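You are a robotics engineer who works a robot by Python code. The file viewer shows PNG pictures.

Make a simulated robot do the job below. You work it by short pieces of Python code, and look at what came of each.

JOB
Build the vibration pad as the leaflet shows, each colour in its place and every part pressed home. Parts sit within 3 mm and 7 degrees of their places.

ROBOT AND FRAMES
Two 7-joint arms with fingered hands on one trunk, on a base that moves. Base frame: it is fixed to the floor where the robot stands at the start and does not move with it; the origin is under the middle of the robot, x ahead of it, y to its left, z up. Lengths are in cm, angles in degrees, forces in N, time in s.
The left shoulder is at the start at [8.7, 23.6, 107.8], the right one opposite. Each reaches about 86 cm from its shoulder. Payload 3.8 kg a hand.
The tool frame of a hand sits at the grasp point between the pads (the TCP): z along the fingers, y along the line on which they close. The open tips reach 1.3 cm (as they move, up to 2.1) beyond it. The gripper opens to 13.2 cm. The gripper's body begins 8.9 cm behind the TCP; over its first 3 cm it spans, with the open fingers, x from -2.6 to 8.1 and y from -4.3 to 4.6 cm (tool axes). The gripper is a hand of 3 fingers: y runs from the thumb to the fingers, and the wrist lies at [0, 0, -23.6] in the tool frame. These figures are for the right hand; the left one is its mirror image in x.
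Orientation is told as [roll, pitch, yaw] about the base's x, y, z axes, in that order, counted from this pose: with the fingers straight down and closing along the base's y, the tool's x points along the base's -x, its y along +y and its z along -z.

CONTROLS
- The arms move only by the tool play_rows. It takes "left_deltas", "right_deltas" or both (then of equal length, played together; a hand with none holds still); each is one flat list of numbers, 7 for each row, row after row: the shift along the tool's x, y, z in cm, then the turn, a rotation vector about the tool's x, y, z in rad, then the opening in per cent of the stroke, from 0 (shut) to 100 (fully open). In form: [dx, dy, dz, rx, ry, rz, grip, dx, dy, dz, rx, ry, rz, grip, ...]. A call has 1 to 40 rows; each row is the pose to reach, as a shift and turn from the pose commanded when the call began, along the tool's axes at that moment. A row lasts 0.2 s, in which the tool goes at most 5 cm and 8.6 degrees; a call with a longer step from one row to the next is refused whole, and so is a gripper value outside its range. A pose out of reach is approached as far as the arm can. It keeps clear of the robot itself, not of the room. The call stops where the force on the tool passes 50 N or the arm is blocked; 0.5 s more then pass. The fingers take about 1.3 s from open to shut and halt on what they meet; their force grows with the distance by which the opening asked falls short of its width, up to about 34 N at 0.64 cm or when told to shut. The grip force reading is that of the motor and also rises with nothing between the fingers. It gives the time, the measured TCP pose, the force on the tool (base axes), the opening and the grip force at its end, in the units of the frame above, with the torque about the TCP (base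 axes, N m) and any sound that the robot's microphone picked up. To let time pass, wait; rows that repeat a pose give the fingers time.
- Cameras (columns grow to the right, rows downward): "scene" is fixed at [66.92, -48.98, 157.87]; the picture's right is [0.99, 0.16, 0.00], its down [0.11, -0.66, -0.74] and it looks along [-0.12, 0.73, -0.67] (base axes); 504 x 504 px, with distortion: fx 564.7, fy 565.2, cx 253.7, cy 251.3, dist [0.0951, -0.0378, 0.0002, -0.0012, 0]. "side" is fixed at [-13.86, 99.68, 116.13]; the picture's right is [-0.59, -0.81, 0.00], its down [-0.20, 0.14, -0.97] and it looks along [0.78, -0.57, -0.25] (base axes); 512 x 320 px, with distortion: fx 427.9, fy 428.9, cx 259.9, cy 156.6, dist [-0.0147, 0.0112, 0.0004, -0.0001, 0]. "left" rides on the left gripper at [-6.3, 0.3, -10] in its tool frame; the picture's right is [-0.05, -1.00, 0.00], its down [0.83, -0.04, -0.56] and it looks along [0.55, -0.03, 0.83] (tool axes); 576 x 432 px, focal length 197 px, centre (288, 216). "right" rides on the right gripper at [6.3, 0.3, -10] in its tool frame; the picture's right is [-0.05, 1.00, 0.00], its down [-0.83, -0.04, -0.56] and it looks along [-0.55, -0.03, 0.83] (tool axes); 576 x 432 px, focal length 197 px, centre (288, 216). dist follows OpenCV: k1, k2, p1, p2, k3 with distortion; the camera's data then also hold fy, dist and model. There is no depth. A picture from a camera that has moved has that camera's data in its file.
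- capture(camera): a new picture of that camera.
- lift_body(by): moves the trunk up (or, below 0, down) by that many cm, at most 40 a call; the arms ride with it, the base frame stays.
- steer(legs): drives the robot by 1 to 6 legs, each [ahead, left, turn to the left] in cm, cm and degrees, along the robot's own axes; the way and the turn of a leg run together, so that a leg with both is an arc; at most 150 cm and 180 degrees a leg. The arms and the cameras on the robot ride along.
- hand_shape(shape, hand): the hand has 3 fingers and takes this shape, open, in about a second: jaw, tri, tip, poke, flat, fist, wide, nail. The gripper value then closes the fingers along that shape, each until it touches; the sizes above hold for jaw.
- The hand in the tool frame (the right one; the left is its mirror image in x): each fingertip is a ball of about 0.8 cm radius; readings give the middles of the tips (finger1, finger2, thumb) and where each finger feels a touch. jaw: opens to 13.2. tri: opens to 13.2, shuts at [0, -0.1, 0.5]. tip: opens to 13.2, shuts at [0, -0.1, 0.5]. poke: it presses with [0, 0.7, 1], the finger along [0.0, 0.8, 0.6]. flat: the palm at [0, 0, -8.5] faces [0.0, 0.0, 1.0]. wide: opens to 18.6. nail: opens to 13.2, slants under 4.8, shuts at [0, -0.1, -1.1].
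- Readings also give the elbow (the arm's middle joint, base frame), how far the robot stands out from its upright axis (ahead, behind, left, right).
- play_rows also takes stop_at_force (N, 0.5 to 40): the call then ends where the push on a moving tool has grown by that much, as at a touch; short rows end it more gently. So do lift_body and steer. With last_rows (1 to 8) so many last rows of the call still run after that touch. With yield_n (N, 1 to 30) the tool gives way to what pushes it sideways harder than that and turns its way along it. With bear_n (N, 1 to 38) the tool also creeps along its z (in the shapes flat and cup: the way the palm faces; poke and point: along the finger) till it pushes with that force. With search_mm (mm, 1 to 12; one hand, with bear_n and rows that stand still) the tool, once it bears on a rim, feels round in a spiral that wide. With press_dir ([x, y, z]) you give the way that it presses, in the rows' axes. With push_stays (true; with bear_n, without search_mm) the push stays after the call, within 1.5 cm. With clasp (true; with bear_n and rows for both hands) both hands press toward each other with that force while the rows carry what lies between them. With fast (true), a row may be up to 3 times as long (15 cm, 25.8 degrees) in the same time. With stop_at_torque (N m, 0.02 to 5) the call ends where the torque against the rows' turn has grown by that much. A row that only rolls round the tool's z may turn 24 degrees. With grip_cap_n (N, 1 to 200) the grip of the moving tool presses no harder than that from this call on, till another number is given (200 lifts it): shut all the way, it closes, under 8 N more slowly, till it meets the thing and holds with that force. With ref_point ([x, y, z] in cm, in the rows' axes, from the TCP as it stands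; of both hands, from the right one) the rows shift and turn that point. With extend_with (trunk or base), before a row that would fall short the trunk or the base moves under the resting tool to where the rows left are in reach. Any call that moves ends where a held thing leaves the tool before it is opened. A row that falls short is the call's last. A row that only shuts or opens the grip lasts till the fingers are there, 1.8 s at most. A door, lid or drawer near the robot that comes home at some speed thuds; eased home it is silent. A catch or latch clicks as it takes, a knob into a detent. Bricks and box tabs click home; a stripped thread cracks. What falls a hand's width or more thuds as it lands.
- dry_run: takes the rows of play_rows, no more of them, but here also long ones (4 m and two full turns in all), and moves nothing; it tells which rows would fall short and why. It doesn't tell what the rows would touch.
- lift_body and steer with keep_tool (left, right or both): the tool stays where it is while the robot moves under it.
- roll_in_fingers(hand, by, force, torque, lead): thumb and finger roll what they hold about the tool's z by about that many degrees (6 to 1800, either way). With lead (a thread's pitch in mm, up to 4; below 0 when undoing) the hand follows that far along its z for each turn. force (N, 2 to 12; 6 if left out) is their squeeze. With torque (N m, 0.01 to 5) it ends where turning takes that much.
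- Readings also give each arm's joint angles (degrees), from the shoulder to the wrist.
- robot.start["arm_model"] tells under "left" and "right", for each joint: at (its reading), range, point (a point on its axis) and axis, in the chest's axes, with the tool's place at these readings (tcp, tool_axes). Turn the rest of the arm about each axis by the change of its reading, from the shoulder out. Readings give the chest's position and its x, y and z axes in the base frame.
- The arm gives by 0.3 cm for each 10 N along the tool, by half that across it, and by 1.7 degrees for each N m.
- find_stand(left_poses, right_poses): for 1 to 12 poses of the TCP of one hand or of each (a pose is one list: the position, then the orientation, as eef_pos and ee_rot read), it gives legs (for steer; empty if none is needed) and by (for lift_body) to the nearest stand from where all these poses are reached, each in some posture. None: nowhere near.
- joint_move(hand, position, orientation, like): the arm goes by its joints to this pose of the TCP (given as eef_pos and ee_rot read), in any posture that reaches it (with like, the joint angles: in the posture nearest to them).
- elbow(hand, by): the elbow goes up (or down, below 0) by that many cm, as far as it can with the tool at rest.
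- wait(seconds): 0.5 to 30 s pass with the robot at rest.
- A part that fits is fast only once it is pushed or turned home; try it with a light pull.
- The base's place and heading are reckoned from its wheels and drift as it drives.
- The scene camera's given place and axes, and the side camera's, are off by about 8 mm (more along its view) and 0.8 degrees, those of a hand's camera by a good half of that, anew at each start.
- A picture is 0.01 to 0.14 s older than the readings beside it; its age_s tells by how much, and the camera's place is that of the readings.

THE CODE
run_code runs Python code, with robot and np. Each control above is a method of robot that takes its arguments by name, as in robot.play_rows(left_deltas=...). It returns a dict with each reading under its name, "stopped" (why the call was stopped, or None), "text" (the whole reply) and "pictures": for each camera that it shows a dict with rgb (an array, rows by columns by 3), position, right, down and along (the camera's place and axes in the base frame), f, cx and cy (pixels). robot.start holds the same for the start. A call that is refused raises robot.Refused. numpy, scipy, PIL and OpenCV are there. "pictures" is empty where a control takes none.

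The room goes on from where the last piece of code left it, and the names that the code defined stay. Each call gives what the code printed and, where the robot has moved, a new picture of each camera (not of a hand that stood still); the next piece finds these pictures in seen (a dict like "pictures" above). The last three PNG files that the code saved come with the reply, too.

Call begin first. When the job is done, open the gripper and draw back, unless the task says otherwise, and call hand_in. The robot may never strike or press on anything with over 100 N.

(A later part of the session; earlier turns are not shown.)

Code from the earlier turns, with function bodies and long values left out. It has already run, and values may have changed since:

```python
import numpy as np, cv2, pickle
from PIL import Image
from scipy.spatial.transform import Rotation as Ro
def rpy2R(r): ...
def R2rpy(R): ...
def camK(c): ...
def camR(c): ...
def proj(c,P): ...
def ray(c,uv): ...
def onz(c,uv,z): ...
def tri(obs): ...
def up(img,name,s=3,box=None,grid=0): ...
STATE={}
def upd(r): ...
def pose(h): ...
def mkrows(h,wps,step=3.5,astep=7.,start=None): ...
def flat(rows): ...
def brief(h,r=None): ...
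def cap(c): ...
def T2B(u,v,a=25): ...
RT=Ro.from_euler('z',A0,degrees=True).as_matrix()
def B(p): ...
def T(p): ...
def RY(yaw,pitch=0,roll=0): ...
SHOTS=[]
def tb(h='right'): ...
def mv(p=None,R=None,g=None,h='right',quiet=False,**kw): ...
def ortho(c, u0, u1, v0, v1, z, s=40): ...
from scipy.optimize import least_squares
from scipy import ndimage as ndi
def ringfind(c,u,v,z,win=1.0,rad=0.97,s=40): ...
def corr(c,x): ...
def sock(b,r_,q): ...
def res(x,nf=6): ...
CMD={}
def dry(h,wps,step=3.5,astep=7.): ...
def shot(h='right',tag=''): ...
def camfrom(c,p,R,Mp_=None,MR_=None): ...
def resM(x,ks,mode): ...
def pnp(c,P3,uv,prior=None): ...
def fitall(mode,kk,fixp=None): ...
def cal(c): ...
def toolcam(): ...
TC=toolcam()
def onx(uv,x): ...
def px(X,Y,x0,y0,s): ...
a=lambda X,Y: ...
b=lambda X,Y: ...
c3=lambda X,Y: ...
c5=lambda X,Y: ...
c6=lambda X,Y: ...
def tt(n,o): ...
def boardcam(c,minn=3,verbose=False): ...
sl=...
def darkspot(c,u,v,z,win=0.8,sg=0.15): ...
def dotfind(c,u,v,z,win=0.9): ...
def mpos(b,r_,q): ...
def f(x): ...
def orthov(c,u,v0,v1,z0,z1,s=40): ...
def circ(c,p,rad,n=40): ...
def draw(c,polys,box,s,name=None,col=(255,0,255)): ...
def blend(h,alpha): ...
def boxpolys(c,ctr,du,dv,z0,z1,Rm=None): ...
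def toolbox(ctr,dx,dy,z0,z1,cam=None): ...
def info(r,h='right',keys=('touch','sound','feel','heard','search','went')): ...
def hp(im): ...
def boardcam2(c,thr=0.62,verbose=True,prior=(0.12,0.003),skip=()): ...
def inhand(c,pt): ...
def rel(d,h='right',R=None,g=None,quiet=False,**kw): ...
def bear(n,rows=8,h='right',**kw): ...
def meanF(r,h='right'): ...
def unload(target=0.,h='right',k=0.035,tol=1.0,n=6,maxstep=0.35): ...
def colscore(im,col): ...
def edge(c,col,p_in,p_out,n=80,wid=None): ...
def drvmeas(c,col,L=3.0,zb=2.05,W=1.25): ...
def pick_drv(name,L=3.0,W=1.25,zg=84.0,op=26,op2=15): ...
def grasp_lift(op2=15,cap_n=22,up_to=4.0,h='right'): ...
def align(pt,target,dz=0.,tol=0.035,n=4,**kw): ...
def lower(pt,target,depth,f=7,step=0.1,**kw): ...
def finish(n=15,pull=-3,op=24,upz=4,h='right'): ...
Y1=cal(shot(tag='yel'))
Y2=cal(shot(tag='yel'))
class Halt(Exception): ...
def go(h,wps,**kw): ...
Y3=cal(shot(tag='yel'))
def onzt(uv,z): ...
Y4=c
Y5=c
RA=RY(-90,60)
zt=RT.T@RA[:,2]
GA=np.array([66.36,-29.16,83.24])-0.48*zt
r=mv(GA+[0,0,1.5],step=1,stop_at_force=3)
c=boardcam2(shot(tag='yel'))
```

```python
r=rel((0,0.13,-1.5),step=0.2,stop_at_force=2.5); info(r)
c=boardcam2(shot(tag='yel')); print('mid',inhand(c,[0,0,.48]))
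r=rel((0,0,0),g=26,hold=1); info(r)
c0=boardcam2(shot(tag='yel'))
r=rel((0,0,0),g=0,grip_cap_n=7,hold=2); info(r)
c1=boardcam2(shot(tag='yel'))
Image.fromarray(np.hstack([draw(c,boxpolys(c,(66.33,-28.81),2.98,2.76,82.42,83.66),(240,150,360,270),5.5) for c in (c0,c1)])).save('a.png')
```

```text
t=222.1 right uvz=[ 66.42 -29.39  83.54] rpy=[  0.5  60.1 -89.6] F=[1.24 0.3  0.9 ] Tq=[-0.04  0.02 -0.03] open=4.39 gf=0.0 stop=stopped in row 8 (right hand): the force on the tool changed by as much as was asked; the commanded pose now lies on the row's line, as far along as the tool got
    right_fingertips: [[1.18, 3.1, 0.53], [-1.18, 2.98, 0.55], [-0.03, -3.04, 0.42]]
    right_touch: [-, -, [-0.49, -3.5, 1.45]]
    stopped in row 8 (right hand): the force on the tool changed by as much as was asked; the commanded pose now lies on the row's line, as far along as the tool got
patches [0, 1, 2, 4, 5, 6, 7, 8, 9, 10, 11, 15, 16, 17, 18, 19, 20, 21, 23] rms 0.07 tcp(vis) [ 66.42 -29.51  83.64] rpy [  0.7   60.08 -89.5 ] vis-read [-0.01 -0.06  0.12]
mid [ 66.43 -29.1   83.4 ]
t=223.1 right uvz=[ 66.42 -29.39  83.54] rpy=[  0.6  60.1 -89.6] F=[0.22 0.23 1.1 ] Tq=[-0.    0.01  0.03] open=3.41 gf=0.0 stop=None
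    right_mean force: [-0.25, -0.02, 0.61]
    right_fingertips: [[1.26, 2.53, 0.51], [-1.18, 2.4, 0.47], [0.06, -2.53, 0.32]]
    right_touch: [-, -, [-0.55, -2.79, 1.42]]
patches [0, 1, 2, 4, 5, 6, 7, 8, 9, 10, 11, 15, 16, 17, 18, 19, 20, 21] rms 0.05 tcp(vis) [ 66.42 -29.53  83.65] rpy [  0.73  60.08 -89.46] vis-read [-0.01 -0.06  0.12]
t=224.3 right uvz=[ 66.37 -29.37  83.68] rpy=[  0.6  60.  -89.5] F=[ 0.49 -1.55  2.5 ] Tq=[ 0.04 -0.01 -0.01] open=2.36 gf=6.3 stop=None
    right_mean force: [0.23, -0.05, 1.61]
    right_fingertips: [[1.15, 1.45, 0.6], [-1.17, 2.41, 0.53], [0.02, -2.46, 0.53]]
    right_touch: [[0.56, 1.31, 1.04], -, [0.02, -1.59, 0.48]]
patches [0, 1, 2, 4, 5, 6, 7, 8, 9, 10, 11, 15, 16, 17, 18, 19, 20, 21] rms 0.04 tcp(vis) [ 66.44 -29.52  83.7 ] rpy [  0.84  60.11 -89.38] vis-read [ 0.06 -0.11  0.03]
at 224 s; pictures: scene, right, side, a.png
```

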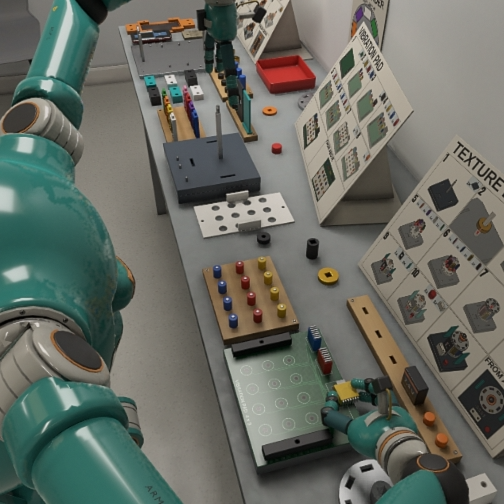

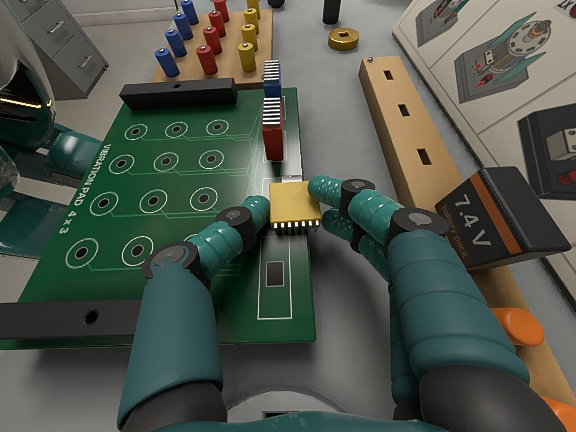

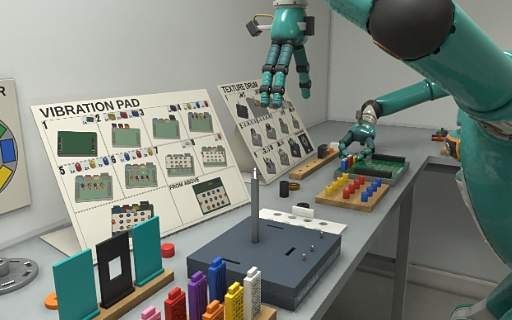

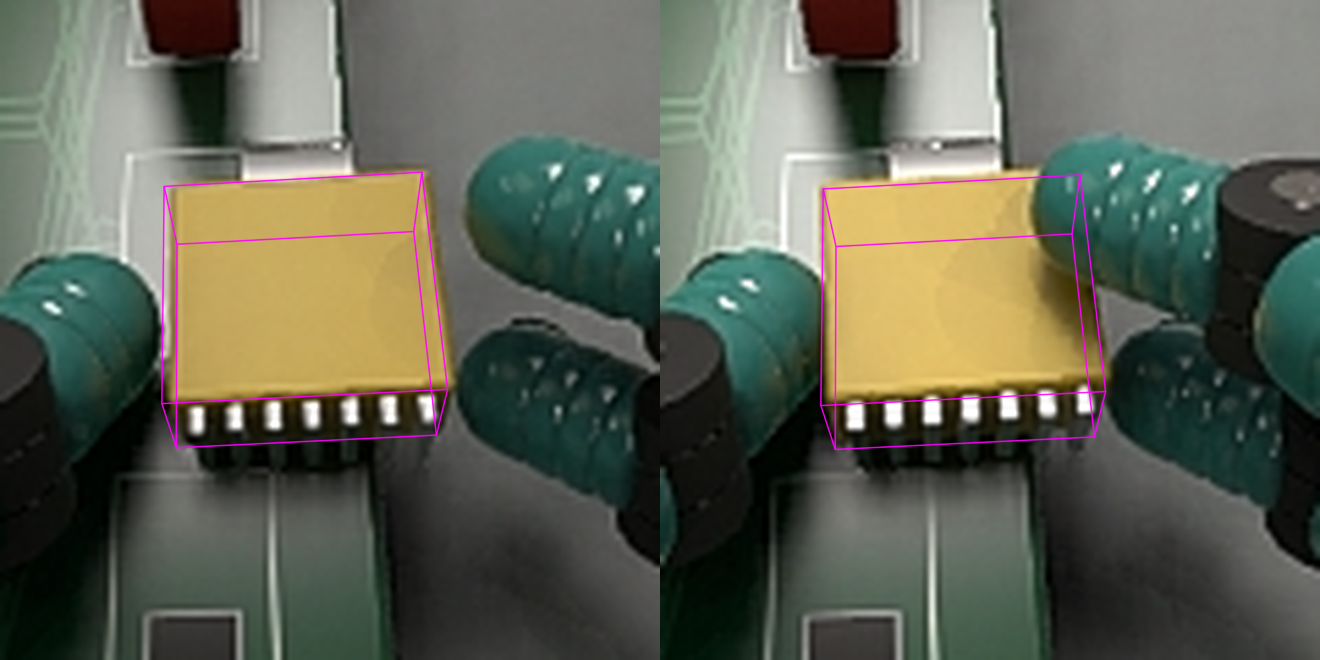

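```python
rel((0,0,0),g=32,hold=1)
rel((0,0,0.6))
RA2=RT@Ro.from_euler('y',5.5,degrees=True).as_matrix()@RT.T@RY(-90,60)
zt=RT.T@RA2[:,2]; mid=np.array([66.36,-29.10,83.27])
mv(mid+[0,0,0.6]-0.48*zt,RA2)
c=boardcam2(shot(tag='yel')); p=inhand(c,[0,0,.48]); print('mid',p)
i0=draw(c,boxpolys(c,(66.33,-28.81),2.98,2.76,82.42,83.66),(240,150,360,270),5.5)
r=rel(mid-p,step=0.15,hold=2); info(r)
r=rel((0,0,0),g=26,hold=1); info(r)
c=boardcam2(shot(tag='yel')); print('mid',inhand(c,[0,0,.48])); 
for t in STATE['right_fingertips']: print(inhand(c,t))
i1=draw(c,boxpolys(c,(66.33,-28.81),2.98,2.76,82.42,83.66),(240,150,360,270),5.5)
Image.fromarray(np.hstack([i0,i1])).save('a.png')
```

```text
t=226.1 right uvz=[ 66.4  -29.39  83.68] rpy=[  0.5  60.2 -89.6] F=[ 0.3   0.63 -0.1 ] Tq=[0.01 0.02 0.02] open=4.67 gf=0.1 stop=None
t=226.8 right uvz=[ 66.37 -29.51  84.19] rpy=[  0.7  60.1 -89.5] F=[ 0.55 -0.48  0.2 ] Tq=[ 0.02 -0.03 -0.02] open=4.26 gf=0.1 stop=None
t=227.3 right uvz=[ 66.37 -29.72  84.23] rpy=[-11.   59.5 -99.6] F=[ 0.52  0.64 -0.1 ] Tq=[-0.02  0.01 -0.01] open=4.26 gf=0.2 stop=None
patches [0, 1, 2, 4, 5, 6, 8, 9, 10, 11, 15, 16, 17, 18, 19, 20, 21, 23] rms 0.05 tcp(vis) [ 66.37 -29.73  84.27] rpy [-10.88  59.49 -99.49] vis-read [ 0.01 -0.02  0.11]
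mid [ 66.35 -29.32  84.03]
t=229.0 right uvz=[ 66.21 -29.53  83.35] rpy=[-11.   59.5 -99.6] F=[-0.46  0.43  0.4 ] Tq=[-0.03  0.    0.  ] open=4.26 gf=0.0 stop=None
    right_mean force: [-0.25, 0.17, -0.45]
    right_fingertips: [[1.19, 3.01, 0.59], [-1.24, 2.9, 0.5], [0.04, -3.14, 0.34]]
t=230.3 right uvz=[ 66.22 -29.53  83.36] rpy=[-10.9  59.5 -99.5] F=[ 0.65 -0.74 -0.6 ] Tq=[ 0.04 -0.02  0.03] open=3.3 gf=0.0 stop=None
    right_mean force: [-0.14, -0.04, 0.04]
    right_fingertips: [[1.2, 2.48, 0.55], [-1.13, 2.47, 0.54], [-0.08, -2.64, 0.47]]
patches [0, 1, 2, 4, 5, 6, 7, 8, 9, 10, 11, 15, 16, 17, 18, 19, 20, 21, 23] rms 0.05 tcp(vis) [ 66.32 -29.47  83.5 ] rpy [-10.75  59.5  -99.39] vis-read [0.02 0.09 0.18]
mid [ 66.3  -29.05  83.27]
[ 68.87 -28.39  84.03]
[ 68.66 -29.57  82.03]
[ 63.67 -29.09  83.45]
at 230 s; pictures: scene, right, side, a.png
```

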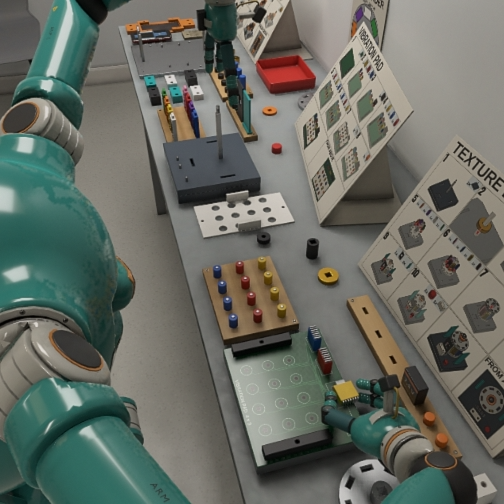

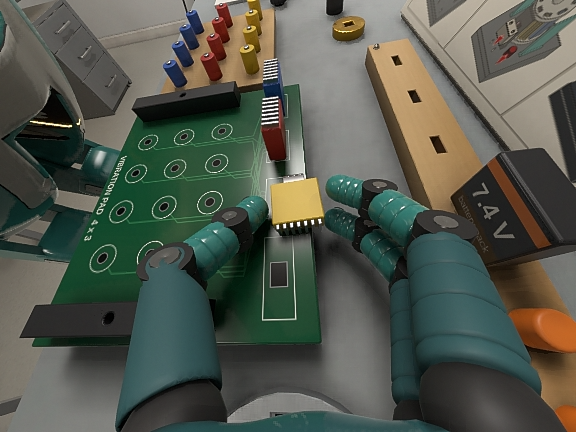

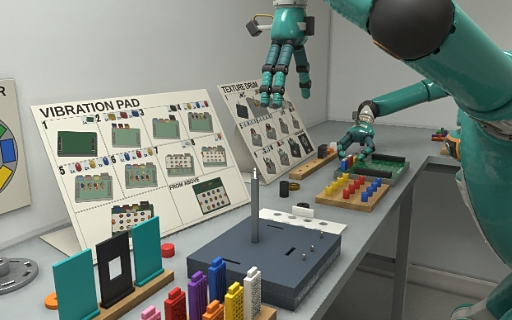

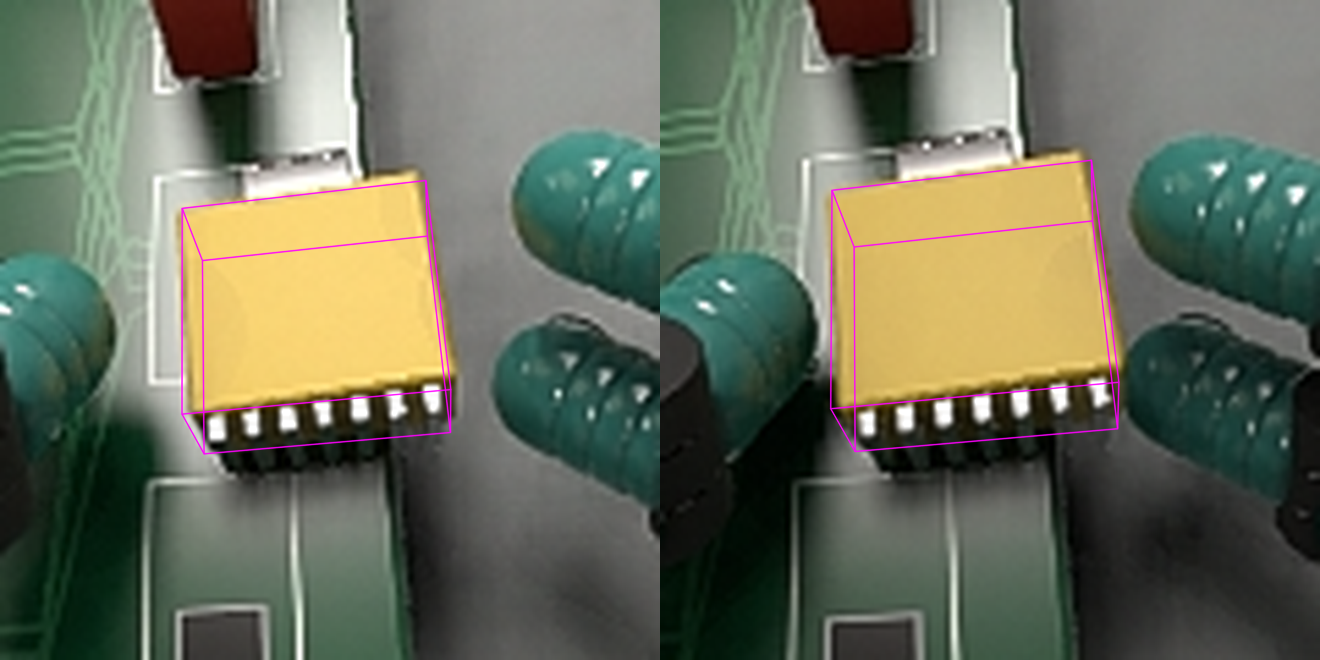

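```python
r=rel((0,0,0),g=0,grip_cap_n=7,hold=3); info(r)
c1=boardcam2(shot(tag='yel'))
for t in STATE['right_fingertips']: print(inhand(c1,t))
draw(c1,boxpolys(c1,(66.33,-28.81),2.98,2.76,82.42,83.66),(240,150,360,270),7,'a.png');
```

```text
t=231.5 right uvz=[ 66.21 -29.53  83.36] rpy=[-10.9  59.5 -99.5] F=[-0.36  0.17  0.3 ] Tq=[0.02 0.   0.02] open=2.41 gf=5.1 stop=None
    right_mean force: [0.24, -0.12, 0.05]
    right_fingertips: [[1.21, 2.01, 0.46], [-1.19, 2.06, 0.62], [0.01, -2.13, 0.42]]
    right_touch: [[0.93, 1.53, 0.68], [-0.8, 1.55, 0.38], [0.07, -1.5, 0.39]]
patches [0, 1, 2, 4, 5, 6, 7, 8, 9, 10, 11, 15, 16, 17, 18, 19, 20, 21, 23] rms 0.06 tcp(vis) [ 66.32 -29.46  83.51] rpy [-10.74  59.51 -99.38] vis-read [0.02 0.09 0.18]
[ 68.4  -28.46  84.13]
[ 68.24 -29.53  81.98]
[ 64.18 -29.09  83.51]
at 232 s; pictures: scene, right, side, a.png
```

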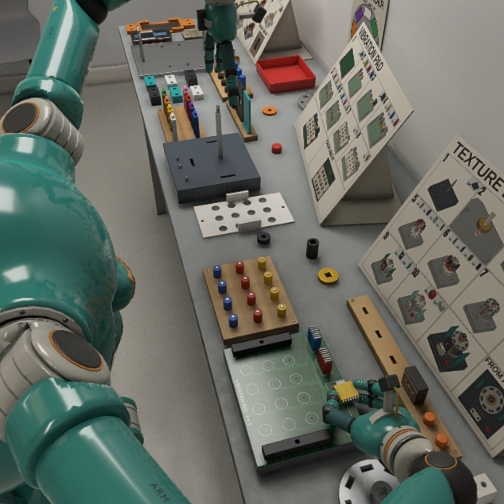

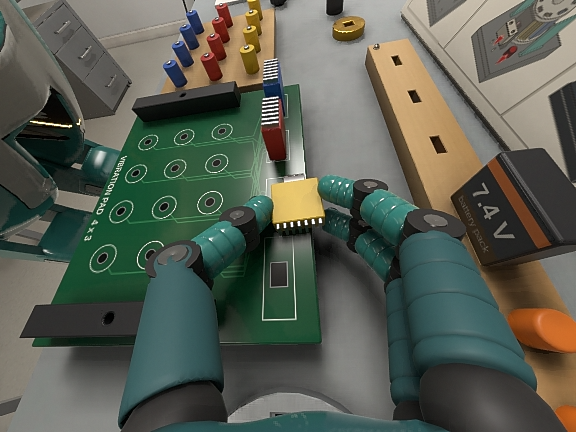

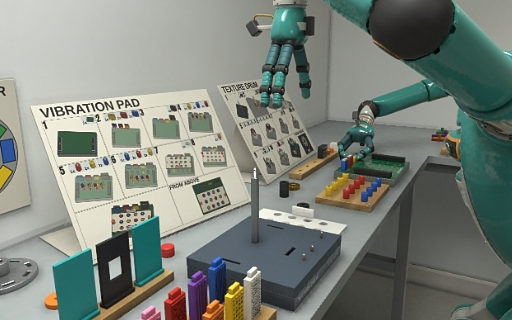

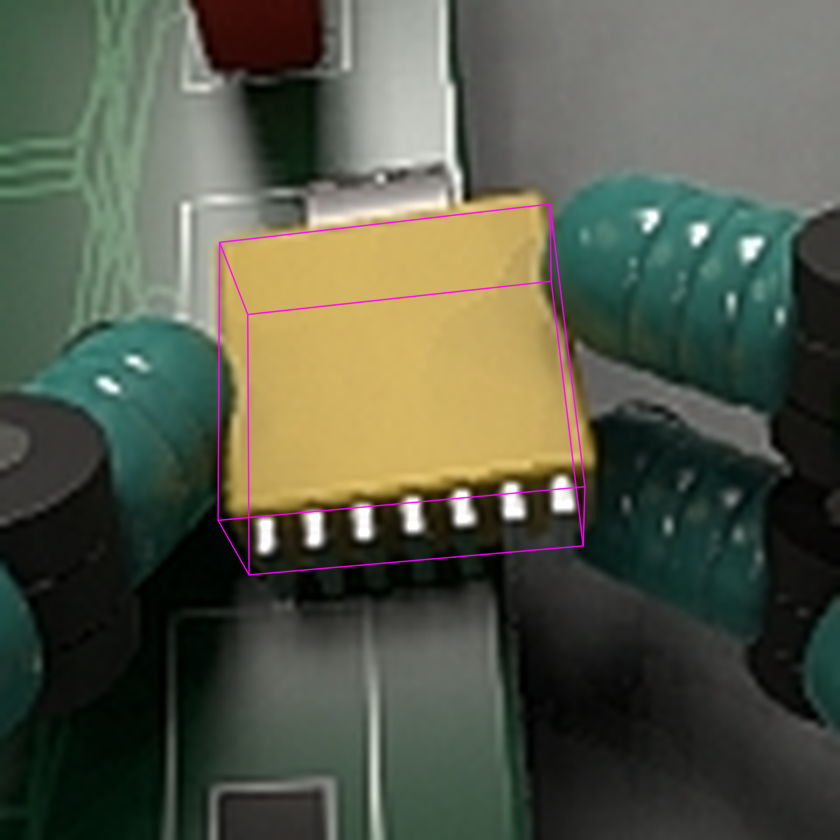

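```python
r=rel((0,0,0.6),step=0.3,hold=1); info(r)
c0=boardcam2(shot(tag='yel'),verbose=False)
r=upd(robot.wait(seconds=3)); tb(); info(r)
c1=boardcam2(shot(tag='yel'),verbose=False)
Image.fromarray(np.hstack([up(c,None,8,(256,160,340,250),grid=10) for c in (c0,c1)])).save('a.png')
```

```text
t=232.5 right uvz=[ 66.27 -29.59  84.03] rpy=[-10.9  59.5 -99.5] F=[-0.63  0.3   0.  ] Tq=[0.   0.   0.01] open=2.44 gf=5.9 stop=None
    right_fingertips: [[1.21, 2.01, 0.46], [-1.22, 2.06, 0.42], [-0.02, -2.08, 0.38]]
    right_touch: [[0.86, 1.48, 0.61], [-0.72, 1.56, 0.3], [0.14, -1.48, 0.4]]
t=235.5 right uvz=[ 66.27 -29.59  84.01] rpy=[-10.9  59.5 -99.5] F=[ 0.02  0.76 -0.4 ] Tq=[0.   0.   0.03] open=2.56 gf=6.2 stop=None
    right_mean force: [-0.02, 0.0, -0.22]
    right_fingertips: [[1.21, 2.01, 0.46], [-1.17, 2.0, 0.47], [-0.02, -2.08, 0.38]]
    right_touch: [[0.91, 1.52, 0.59], [-0.7, 1.68, 0.33], [0.1, -1.38, 0.42]]
at 236 s; pictures: scene, right, side, a.png
```

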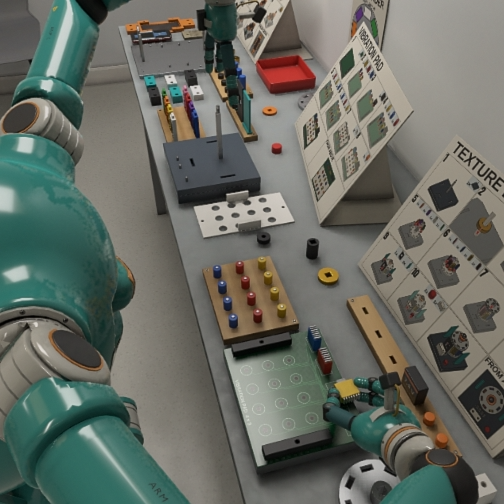

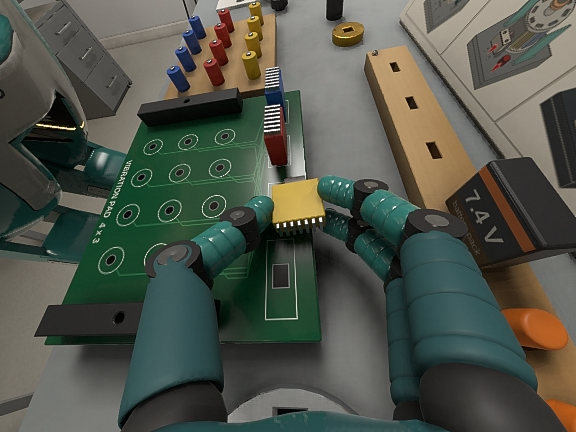

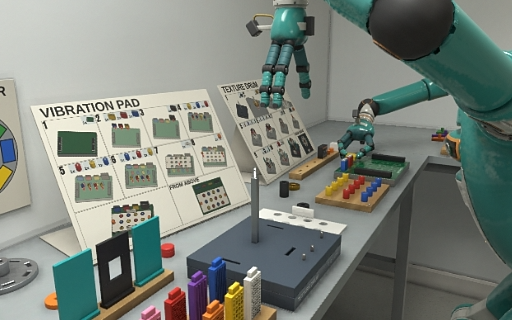

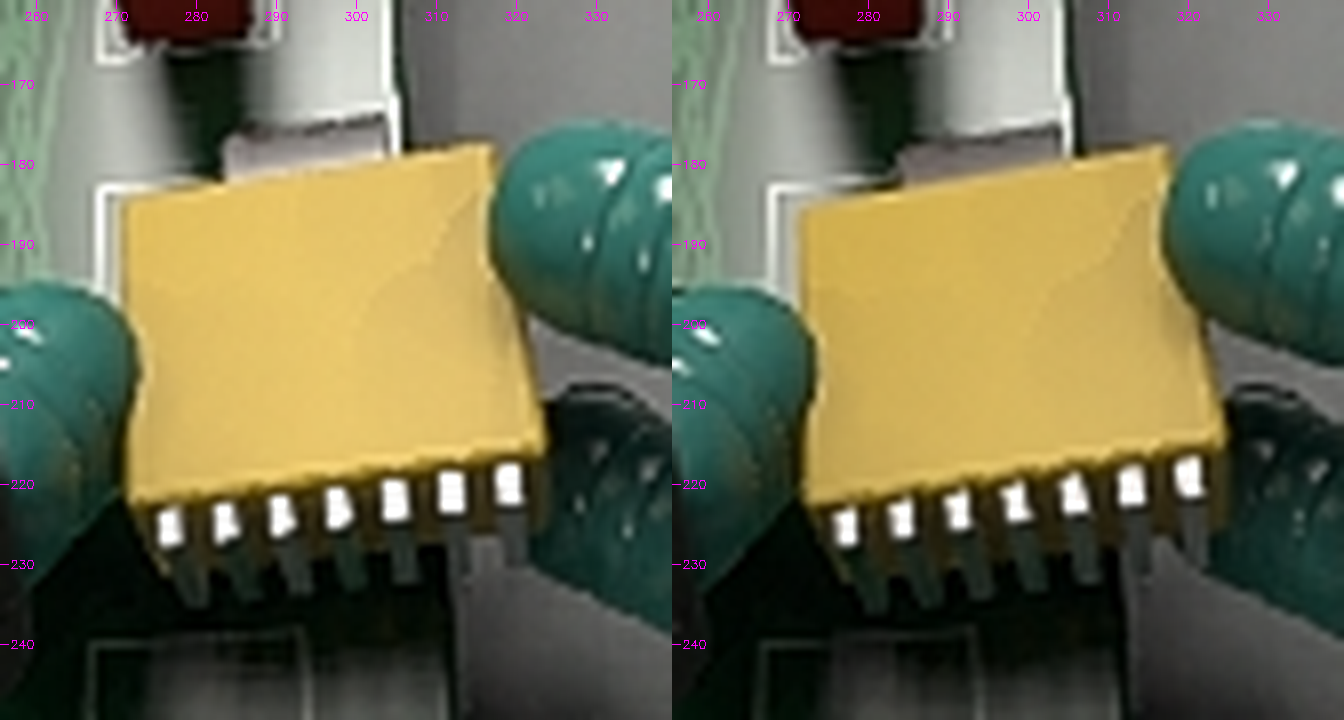

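```python
# part frame: a = long axis, b = toward the tab, n = a x b ; origin at body centre
YL,YH,YW=2.98,2.76,1.24
def ypts(ps,P_): return np.array(P_)@ps[1].T+ps[0]
def yedges(sg):
    # sg: sign of n of the face seen
    z=sg*YW/2; E=[]
    for t in np.linspace(-1.3,1.3,14): E.append(([t,YH/2,z],[0,1,0],'y')); E.append(([t,-YH/2,z],[0,-1,0],'l'))
    for t in np.linspace(-1.2,1.2,13): E.append(([YL/2,t,z],[1,0,0],'y')); E.append(([-YL/2,t,z],[-1,0,0],'y'))
    return E
def yfit(c,ps,iters=4,pr=(0.15,np.radians(6))):
    sc=colscore(c['rgb'],'yellow'); g=c['rgb'].astype(np.float32); lum=(g[...,0]-g[...,2])/150
    teal=(g[...,1]-g[...,0])
    ps0=ps; sg=np.sign((TC['position']-ps[0])@ps[1][:,2]); E=yedges(sg)
    for it in range(iters):
        rows=[]; w=3.0 if it<2 else 1.6
        for p,nn,kind in E:
            q=proj(TC,ypts(ps,[p,np.array(p)+0.05*np.array(nn)])); tdir=np.cross(nn,[0,0,1]); qt=proj(TC,ypts(ps,[np.array(p)+0.05*tdir]))[0]-q[0]
            nrm=np.array([qt[1],-qt[0]]); nrm/=np.linalg.norm(nrm); nrm*=np.sign(nrm@(q[1]-q[0]))
            s=np.linspace(-w,w,41); pts=q[0]+s[:,None]*nrm
            if ndi.map_coordinates(teal,[pts[:,1],pts[:,0]],order=1).max()>22: continue
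            prof=ndi.map_coordinates(lum,[pts[:,1],pts[:,0]],order=3); d=-np.gradient(ndi.gaussian_filter1d(prof,2,mode='nearest'),s)
            k=d.argmax()
            if k in(0,40) or d[k]<0.06: continue
            rows.append((p,pts[k],nrm))
        Pm=np.array([r_[0] for r_ in rows]); Q=np.array([r_[1] for r_ in rows]); N=np.array([r_[2] for r_ in rows])
        mk=lambda x:(ps0[0]+x[:3],ps0[1]@Ro.from_rotvec(x[3:]).as_matrix())
        f=lambda x:np.r_[((proj(TC,ypts(mk(x),Pm))-Q)*N).sum(1)/0.3,x[:3]/pr[0],x[3:]/pr[1]]
        s_=least_squares(f,np.zeros(6),loss='soft_l1'); ps=mk(s_.x)
    b=ps[1][:,1]; print('n',len(rows),'rms',round(np.std(f(s_.x)[:-6])*.3,2),'centre',ps[0],'tab dir',b,'angle from tool z',round(np.degrees(np.arctan2(b[0],b[2])),1),'long',ps[1][:,0])
    return ps
def ypolys(ps,cam=None):
    out=[]
    for (l,w_,b0,b1) in ((YL,YW,-YH/2,YH/2),(1.38,.45,YH/2,YH/2+.88)):
        P_=np.array([[a*l/2,b,n*w_/2] for b in (b0,b1) for a,n in ((-1,-1),(-1,1),(1,1),(1,-1))]); q=proj(TC,ypts(ps,P_))
        out+=[q[[0,1,2,3,0]],q[[4,5,6,7,4]]]+[q[[i,i+4]] for i in range(4)]
    return out
cb=[c for c in SHOTS if c['tag']=='yel'][-3]; cb=boardcam2(cb,verbose=False)
Rw=RT@Ro.from_euler('z',2.5,degrees=True).as_matrix()
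ps=(cb['tR'].T@(B([66.33,-28.75,83.04])-cb['tp']),cb['tR'].T@Rw)
psb=yfit(cb,ps); print('   world',inhand(cb,psb[0]),RT.T@cb['tR']@psb[1][:,2])
ps0_=yfit(c0,psb); ps1_=yfit(c1,ps0_)
Image.fromarray(np.hstack([draw(c,ypolys(p),(262,165,334,245),6.3) for c,p in ((cb,psb),(c0,ps0_),(c1,ps1_))])).save('a.png')
```

```text
n 46 rms 0.3 centre [-0.01  0.08  0.83] tab dir [ 0.5  -0.05  0.87] angle from tool z 29.8 long [ 0.11  0.99 -0.01]
   world [ 66.36 -28.75  83.07] [-0. -0.  1.]
n 45 rms 0.26 centre [-0.    0.08  0.78] tab dir [ 0.47 -0.03  0.88] angle from tool z 27.8 long [ 0.11  0.99 -0.02]
n 43 rms 0.28 centre [-0.02  0.12  0.77] tab dir [ 0.43 -0.04  0.9 ] angle from tool z 25.6 long [ 0.13  0.99 -0.02]
at 236 s; pictures: a.png
```

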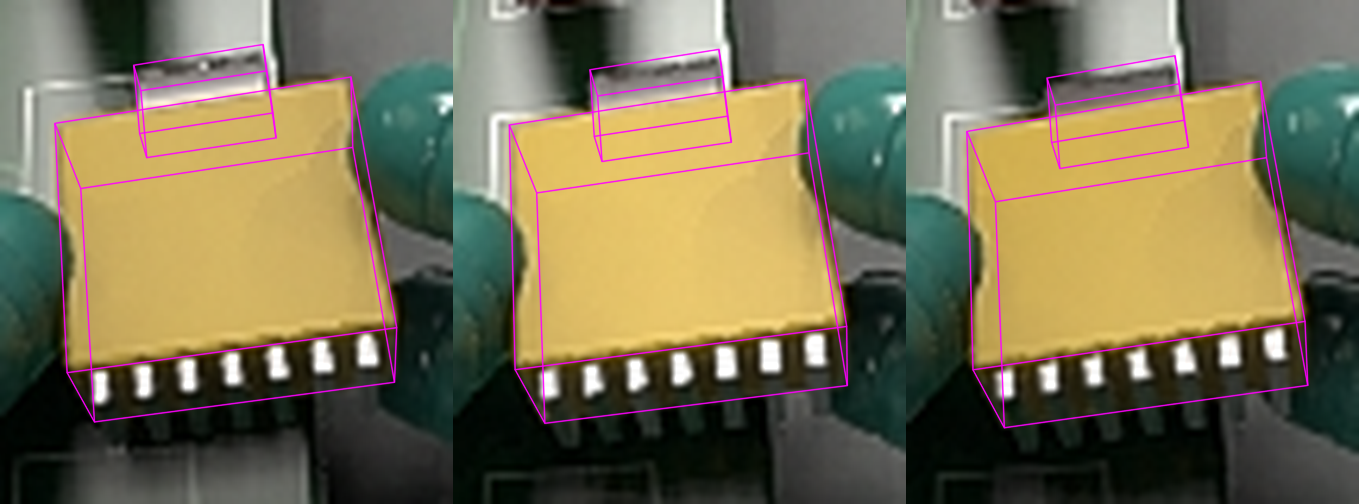

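```python
cs=[boardcam2(c,verbose=False) for c in (Y1,Y2)]+[Y5,Y3,c1]
ims=[ortho(c,74.2,79.2,-27,-9.5,81.95,50) for c in cs]
def slotfind(c,u,v,z=81.95,du=0.58,dv=1.55,win=0.4):
    s=50; im=ortho(c,u-1.0,u+1.0,v-1.5,v+1.5,z,s).astype(np.float32); g=im[...,0]
    yy,xx=np.mgrid[-27:28,-52:53]/s
    t=(1/(1+np.exp((abs(yy)-du/2)/.03))/(1+np.exp((abs(xx)-dv/2)/.03))).astype(np.float32)
    m=cv2.matchTemplate(g,-t,cv2.TM_CCOEFF_NORMED); j,i=np.unravel_index(m.argmax(),m.shape)
    return np.array([u+1.0-(j+27)/s,v+1.5-(i+52)/s,m.max()])
for c in cs: print([slotfind(c,76.65,v) for v in(-13.3,-18.8,-24.3)])
Image.fromarray(np.vstack(ims)).save('a.png')
```

```text
[array([ 76.73, -13.16,   0.95]), array([ 76.69, -18.62,   0.96]), array([ 76.65, -24.1 ,   0.96])]
[array([ 76.61, -13.22,   0.97]), array([ 76.57, -18.66,   0.97]), array([ 76.55, -24.12,   0.96])]
[array([ 77.11, -12.84,   0.  ]), array([ 76.65, -18.78,   0.38]), array([ 76.63, -24.2 ,   0.96])]
[array([ 76.61, -13.42,   0.97]), array([ 76.55, -18.78,   0.59]), array([ 76.51, -24.26,   0.96])]
[array([ 76.63, -13.48,   0.97]), array([ 76.59, -18.92,   0.97]), array([ 76.57, -24.38,   0.96])]
at 236 s; pictures: a.png
```

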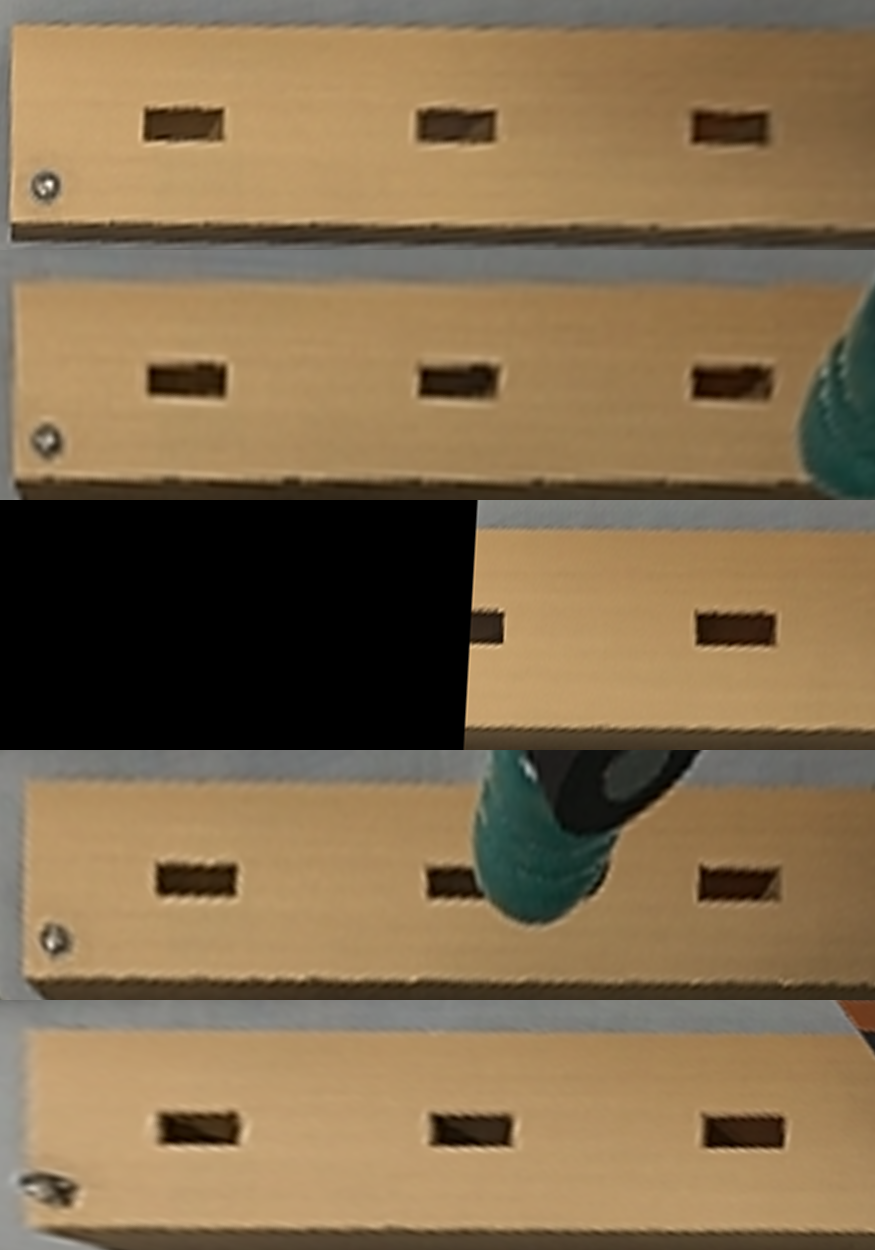

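```python
RPd=RT@Ro.from_euler('z',-0.3,degrees=True).as_matrix()@np.array([[0,1,0],[0,0,-1],[-1,0,0]]).T
def handfor(ps,tabend):
    R=RPd@ps[1].T; ctr=B(tabend)+np.array([0,0,YH/2+0.88]); return ctr-R@ps[0],R
ps=(ps1_[0],ps1_[1]@Ro.from_rotvec([0,0,0]).as_matrix())
RS=np.array([76.71,-18.70,81.8])
p_,R_=handfor(ps,RS+[0,0,1.0]); print(T(p_),R2rpy(RT.T@R_))
r=go('right',[(CMD['right'][0]+B([0.5,0.5,4.5]),None,None),(p_+B([-1.0,0,3]),R_,None),(p_,R_,None)],step=2.0,astep=7.5,quiet=True,grip_cap_n=4); tb(); info(r)
c=cal(shot(tag='yel')); ps=yfit(c,ps,pr=(0.12,np.radians(5)))
sl=[slotfind(c,76.71,v,81.8) for v in(-13.25,-18.7,-24.15)]; print(sl)
print('tab end',inhand(c,ypts(ps,[0,YH/2+.88,0])),'tab dir',RT.T@c['tR']@ps[1][:,1],'long',RT.T@c['tR']@ps[1][:,0])
draw(c,ypolys(ps)+boxpolys(c,RS,.6,1.58,81.8,81.8),(240,130,360,250),8,'a.png');
```

```text
[ 76.34 -18.8   85.74] [  2.28 -25.55  -8.59]
stopped in row 18 (right hand): the held thing left the tool; the commanded pose is now the measured one
t=239.4 right uvz=[ 73.58 -20.9   88.68] rpy=[ 11.4  -9.  -25.2] F=[ 0.79  0.74 -0.6 ] Tq=[-0.04  0.04 -0.03] open=1.02 gf=0.0 stop=stopped in row 18 (right hand): the held thing left the tool; the commanded pose is now the measured one
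Traceback (most recent call last):
  File "code55", line 8, in <module>
    r=go('right',[(CMD['right'][0]+B([0.5,0.5,4.5]),None,None),(p_+B([-1.0,0,3]),R_,None),(p_,R_,None)],step=2.0,astep=7.5,quiet=True,grip_cap_n=4); tb(); info(r)
  File "code40", line 9, in go
    print(r['stopped']); tb(h); raise Halt(r['stopped'])
                                ^^^^^^^^^^^^^^^^^^^^^^^^
Halt: stopped in row 18 (right hand): the held thing left the tool; the commanded pose is now the measured one
at 240 s; pictures: scene, right, side
```

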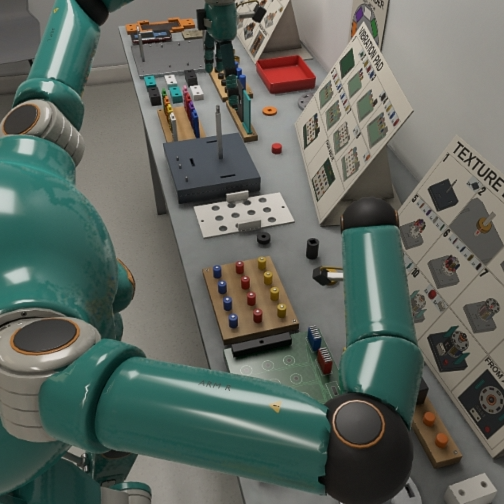

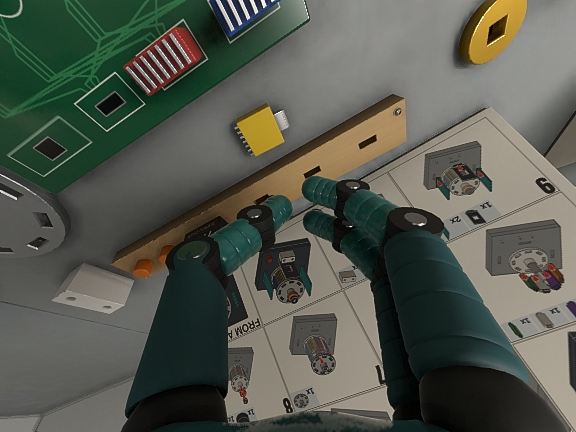

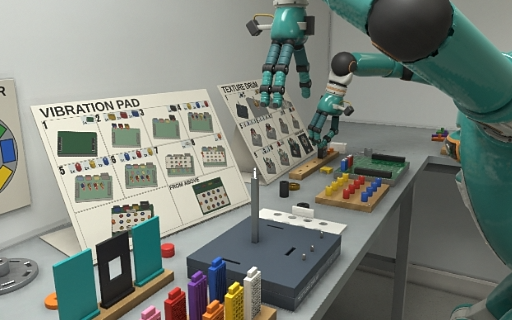

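```python
mv((71,-21.5,88),RY(0),42)
Y6=boardcam2(shot(tag='yel'))
mv((69,-24,89),RY(-40))
Y7=boardcam2(shot(tag='yel'))
Image.fromarray(np.hstack([ortho(c,66,76,-26.5,-16.5,81.19,65) for c in (Y6,Y7)])).save('a.png')
```

```text
t=241.0 right uvz=[ 71.17 -21.67  88.11] rpy=[0.1 0.1 0.3] F=[-0.37  0.39 -0.3 ] Tq=[-0.    0.01  0.  ] open=5.49 gf=0.1 stop=None
patches [14, 15, 20, 21, 22, 23] rms 0.06 tcp(vis) [ 71.08 -21.59  88.21] rpy [0.18 0.16 0.43] vis-read [-0.04 -0.01  0.09]
t=242.6 right uvz=[ 69.01 -23.97  89.09] rpy=[  0.   -0.2 -39.9] F=[-0.71 -0.11  0.4 ] Tq=[-0.01 -0.04 -0.01] open=5.49 gf=0.1 stop=None
patches [0, 1, 2, 3, 6, 7, 11, 14, 15, 20, 21, 22, 23] rms 0.07 tcp(vis) [ 69.   -23.95  89.13] rpy [  0.1   -0.14 -39.81] vis-read [-0.06  0.03  0.09]
at 243 s; pictures: scene, right, side, a.png
```

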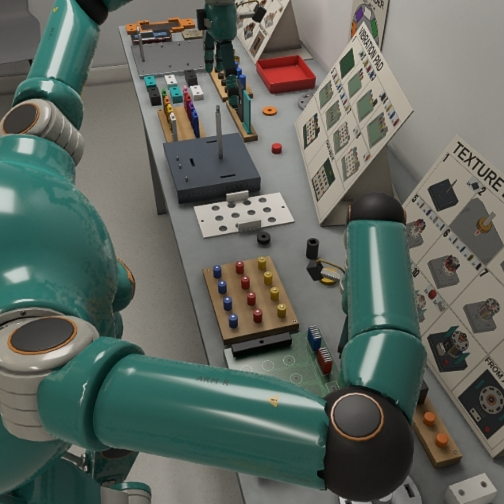

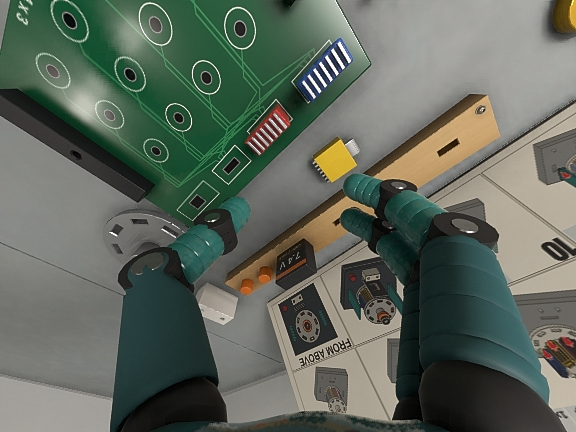

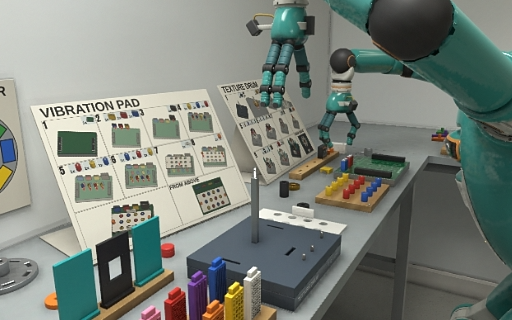

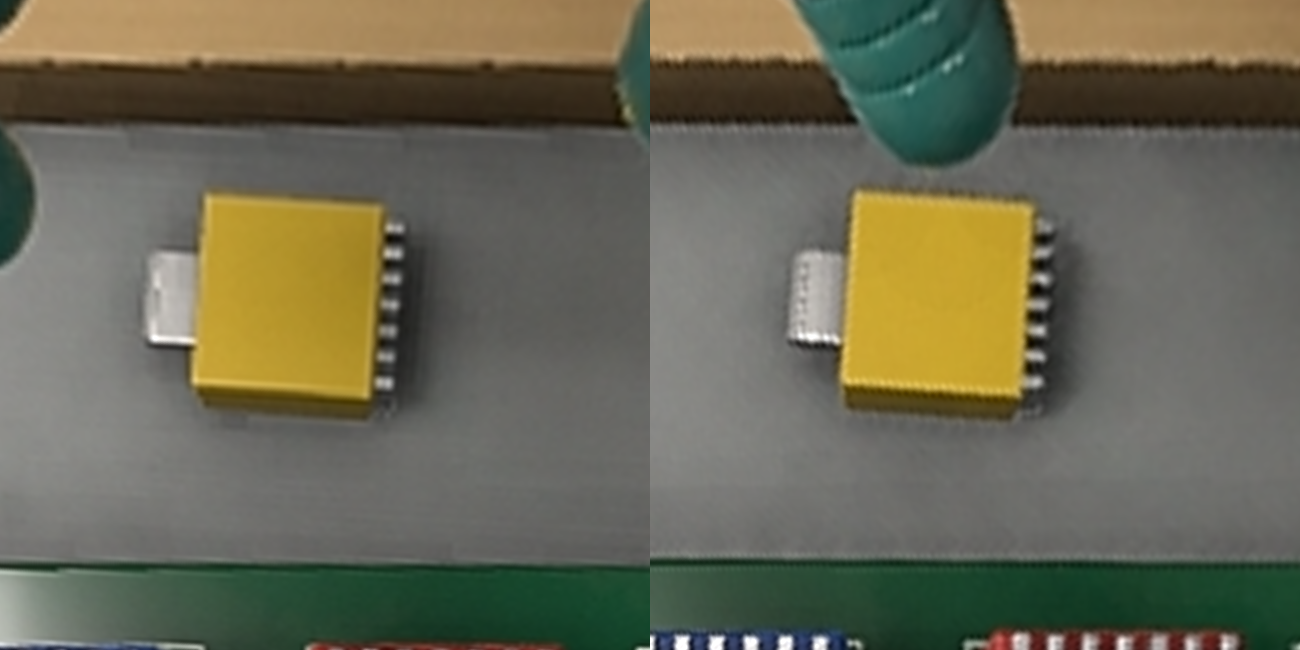

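```python
print('washer',T(onz(Y2,[(387,183)],80.6)[0]),'black tube',T(onz(Y2,[(450,170)],80)[0]))
mv((71.5,-20.75,86),RY(-4),42)
r=mv((71.5,-20.75,81.6),step=0.8,stop_at_force=3); info(r)
assert not r['stopped']
c0=cal(shot(tag='yel'))
r=rel((0,0,0),g=0,grip_cap_n=3,hold=3); info(r)
c1=cal(shot(tag='yel'))
Image.fromarray(np.hstack([up(c,None,4.5,(220,140,370,270)) for c in (c0,c1)])).save('a.png')
```

```text
washer [74.13 -2.22 80.6 ] black tube [73.21  5.   80.  ]
t=244.1 right uvz=[ 71.5  -20.55  86.  ] rpy=[-0.2  0.1 -3.9] F=[ 0.02 -0.89 -0.4 ] Tq=[0.03 0.01 0.02] open=5.49 gf=0.2 stop=None
t=246.4 right uvz=[ 71.44 -20.73  81.63] rpy=[-0.2  0.1 -4.1] F=[ 0.31  0.19 -0.8 ] Tq=[-0.01 -0.   -0.01] open=5.49 gf=0.1 stop=None
    right_fingertips: [[1.23, 3.54, 0.5], [-1.21, 3.51, 0.49], [0.0, -3.69, 0.35]]
t=248.1 right uvz=[ 71.4  -20.68  81.78] rpy=[-0.1  0.1 -4. ] F=[-0.53 -0.19  2.6 ] Tq=[0.   0.03 0.  ] open=3.14 gf=2.5 stop=None
    right_mean force: [-0.01, -0.14, 0.82]
    right_fingertips: [[1.19, 2.39, 0.44], [-1.11, 2.49, 0.52], [0.05, -2.38, 0.29]]
    right_touch: [[0.76, 2.12, 0.89], [-0.74, 2.09, 0.87], [-0.01, -1.72, 0.36]]
at 248 s; pictures: scene, right, side, a.png
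```

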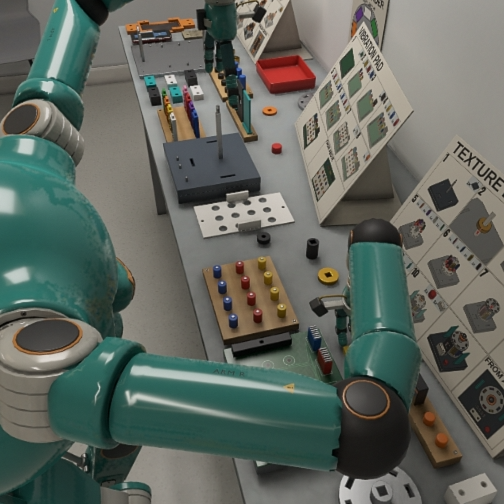

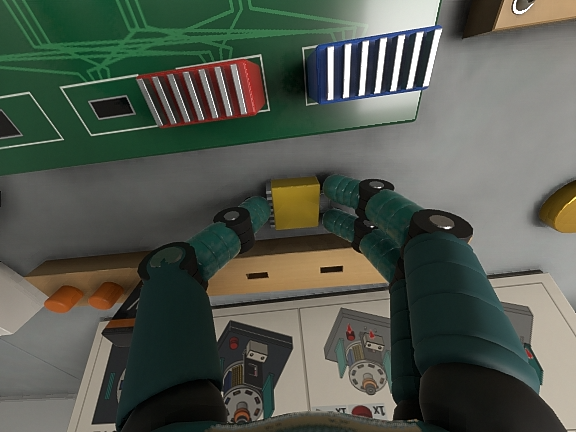

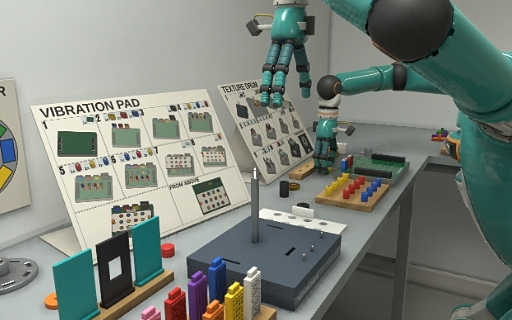

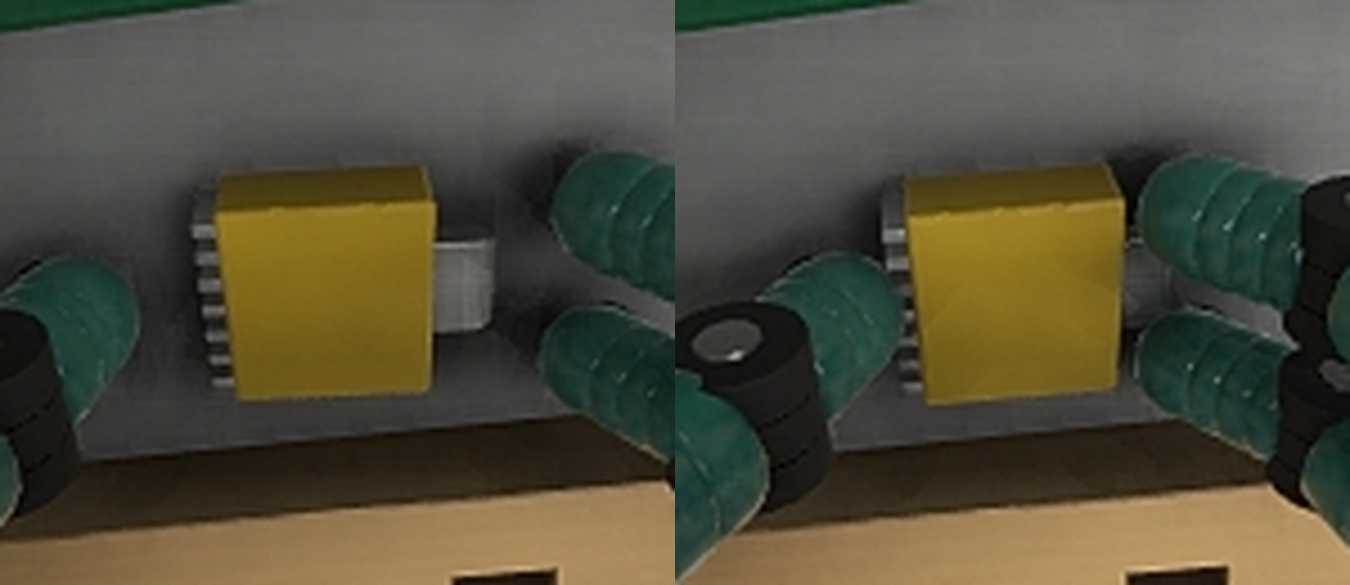

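```python
r=mv((69.9,-11.2,81.65),RY(0),step=0.5,stop_at_force=8); info(r)
rel((0,0,0),g=40,hold=1)
rel((0,0,5),step=1.2)
mv((69.8,-11.4,87),RY(90),32)
c=cal(shot(tag='yel')); Y8=c
Image.fromarray(ortho(c,65,75,-16.5,-6.5,81.19,65)).save('a.png')
```

```text
t=252.5 right uvz=[ 69.85 -11.22  81.81] rpy=[-0.1  0.  -0.1] F=[ 1.26 -1.8   2.4 ] Tq=[ 0.01  0.   -0.02] open=3.05 gf=2.8 stop=None
    right_fingertips: [[1.16, 2.24, 0.53], [-1.22, 2.36, 0.4], [0.05, -2.38, 0.29]]
    right_touch: [[0.73, 1.88, 0.99], [-0.73, 2.06, 0.99], [0.01, -1.69, 0.46]]
t=253.7 right uvz=[ 69.88 -11.14  81.74] rpy=[-0.2  0.  -0.1] F=[-0.76  0.02 -0.4 ] Tq=[0.02 0.02 0.01] open=5.29 gf=0.1 stop=None
t=255.1 right uvz=[ 69.73 -11.21  86.72] rpy=[-0.2  0.  -0.1] F=[-0.36  0.17  0.4 ] Tq=[0.   0.   0.04] open=5.29 gf=0.0 stop=None
t=258.1 right uvz=[ 69.78 -11.36  87.16] rpy=[ 0.1 -0.1 90.2] F=[-0.01  0.22  0.8 ] Tq=[0.01 0.   0.02] open=4.21 gf=0.1 stop=None
at 258 s; pictures: scene, right, side, a.png
```

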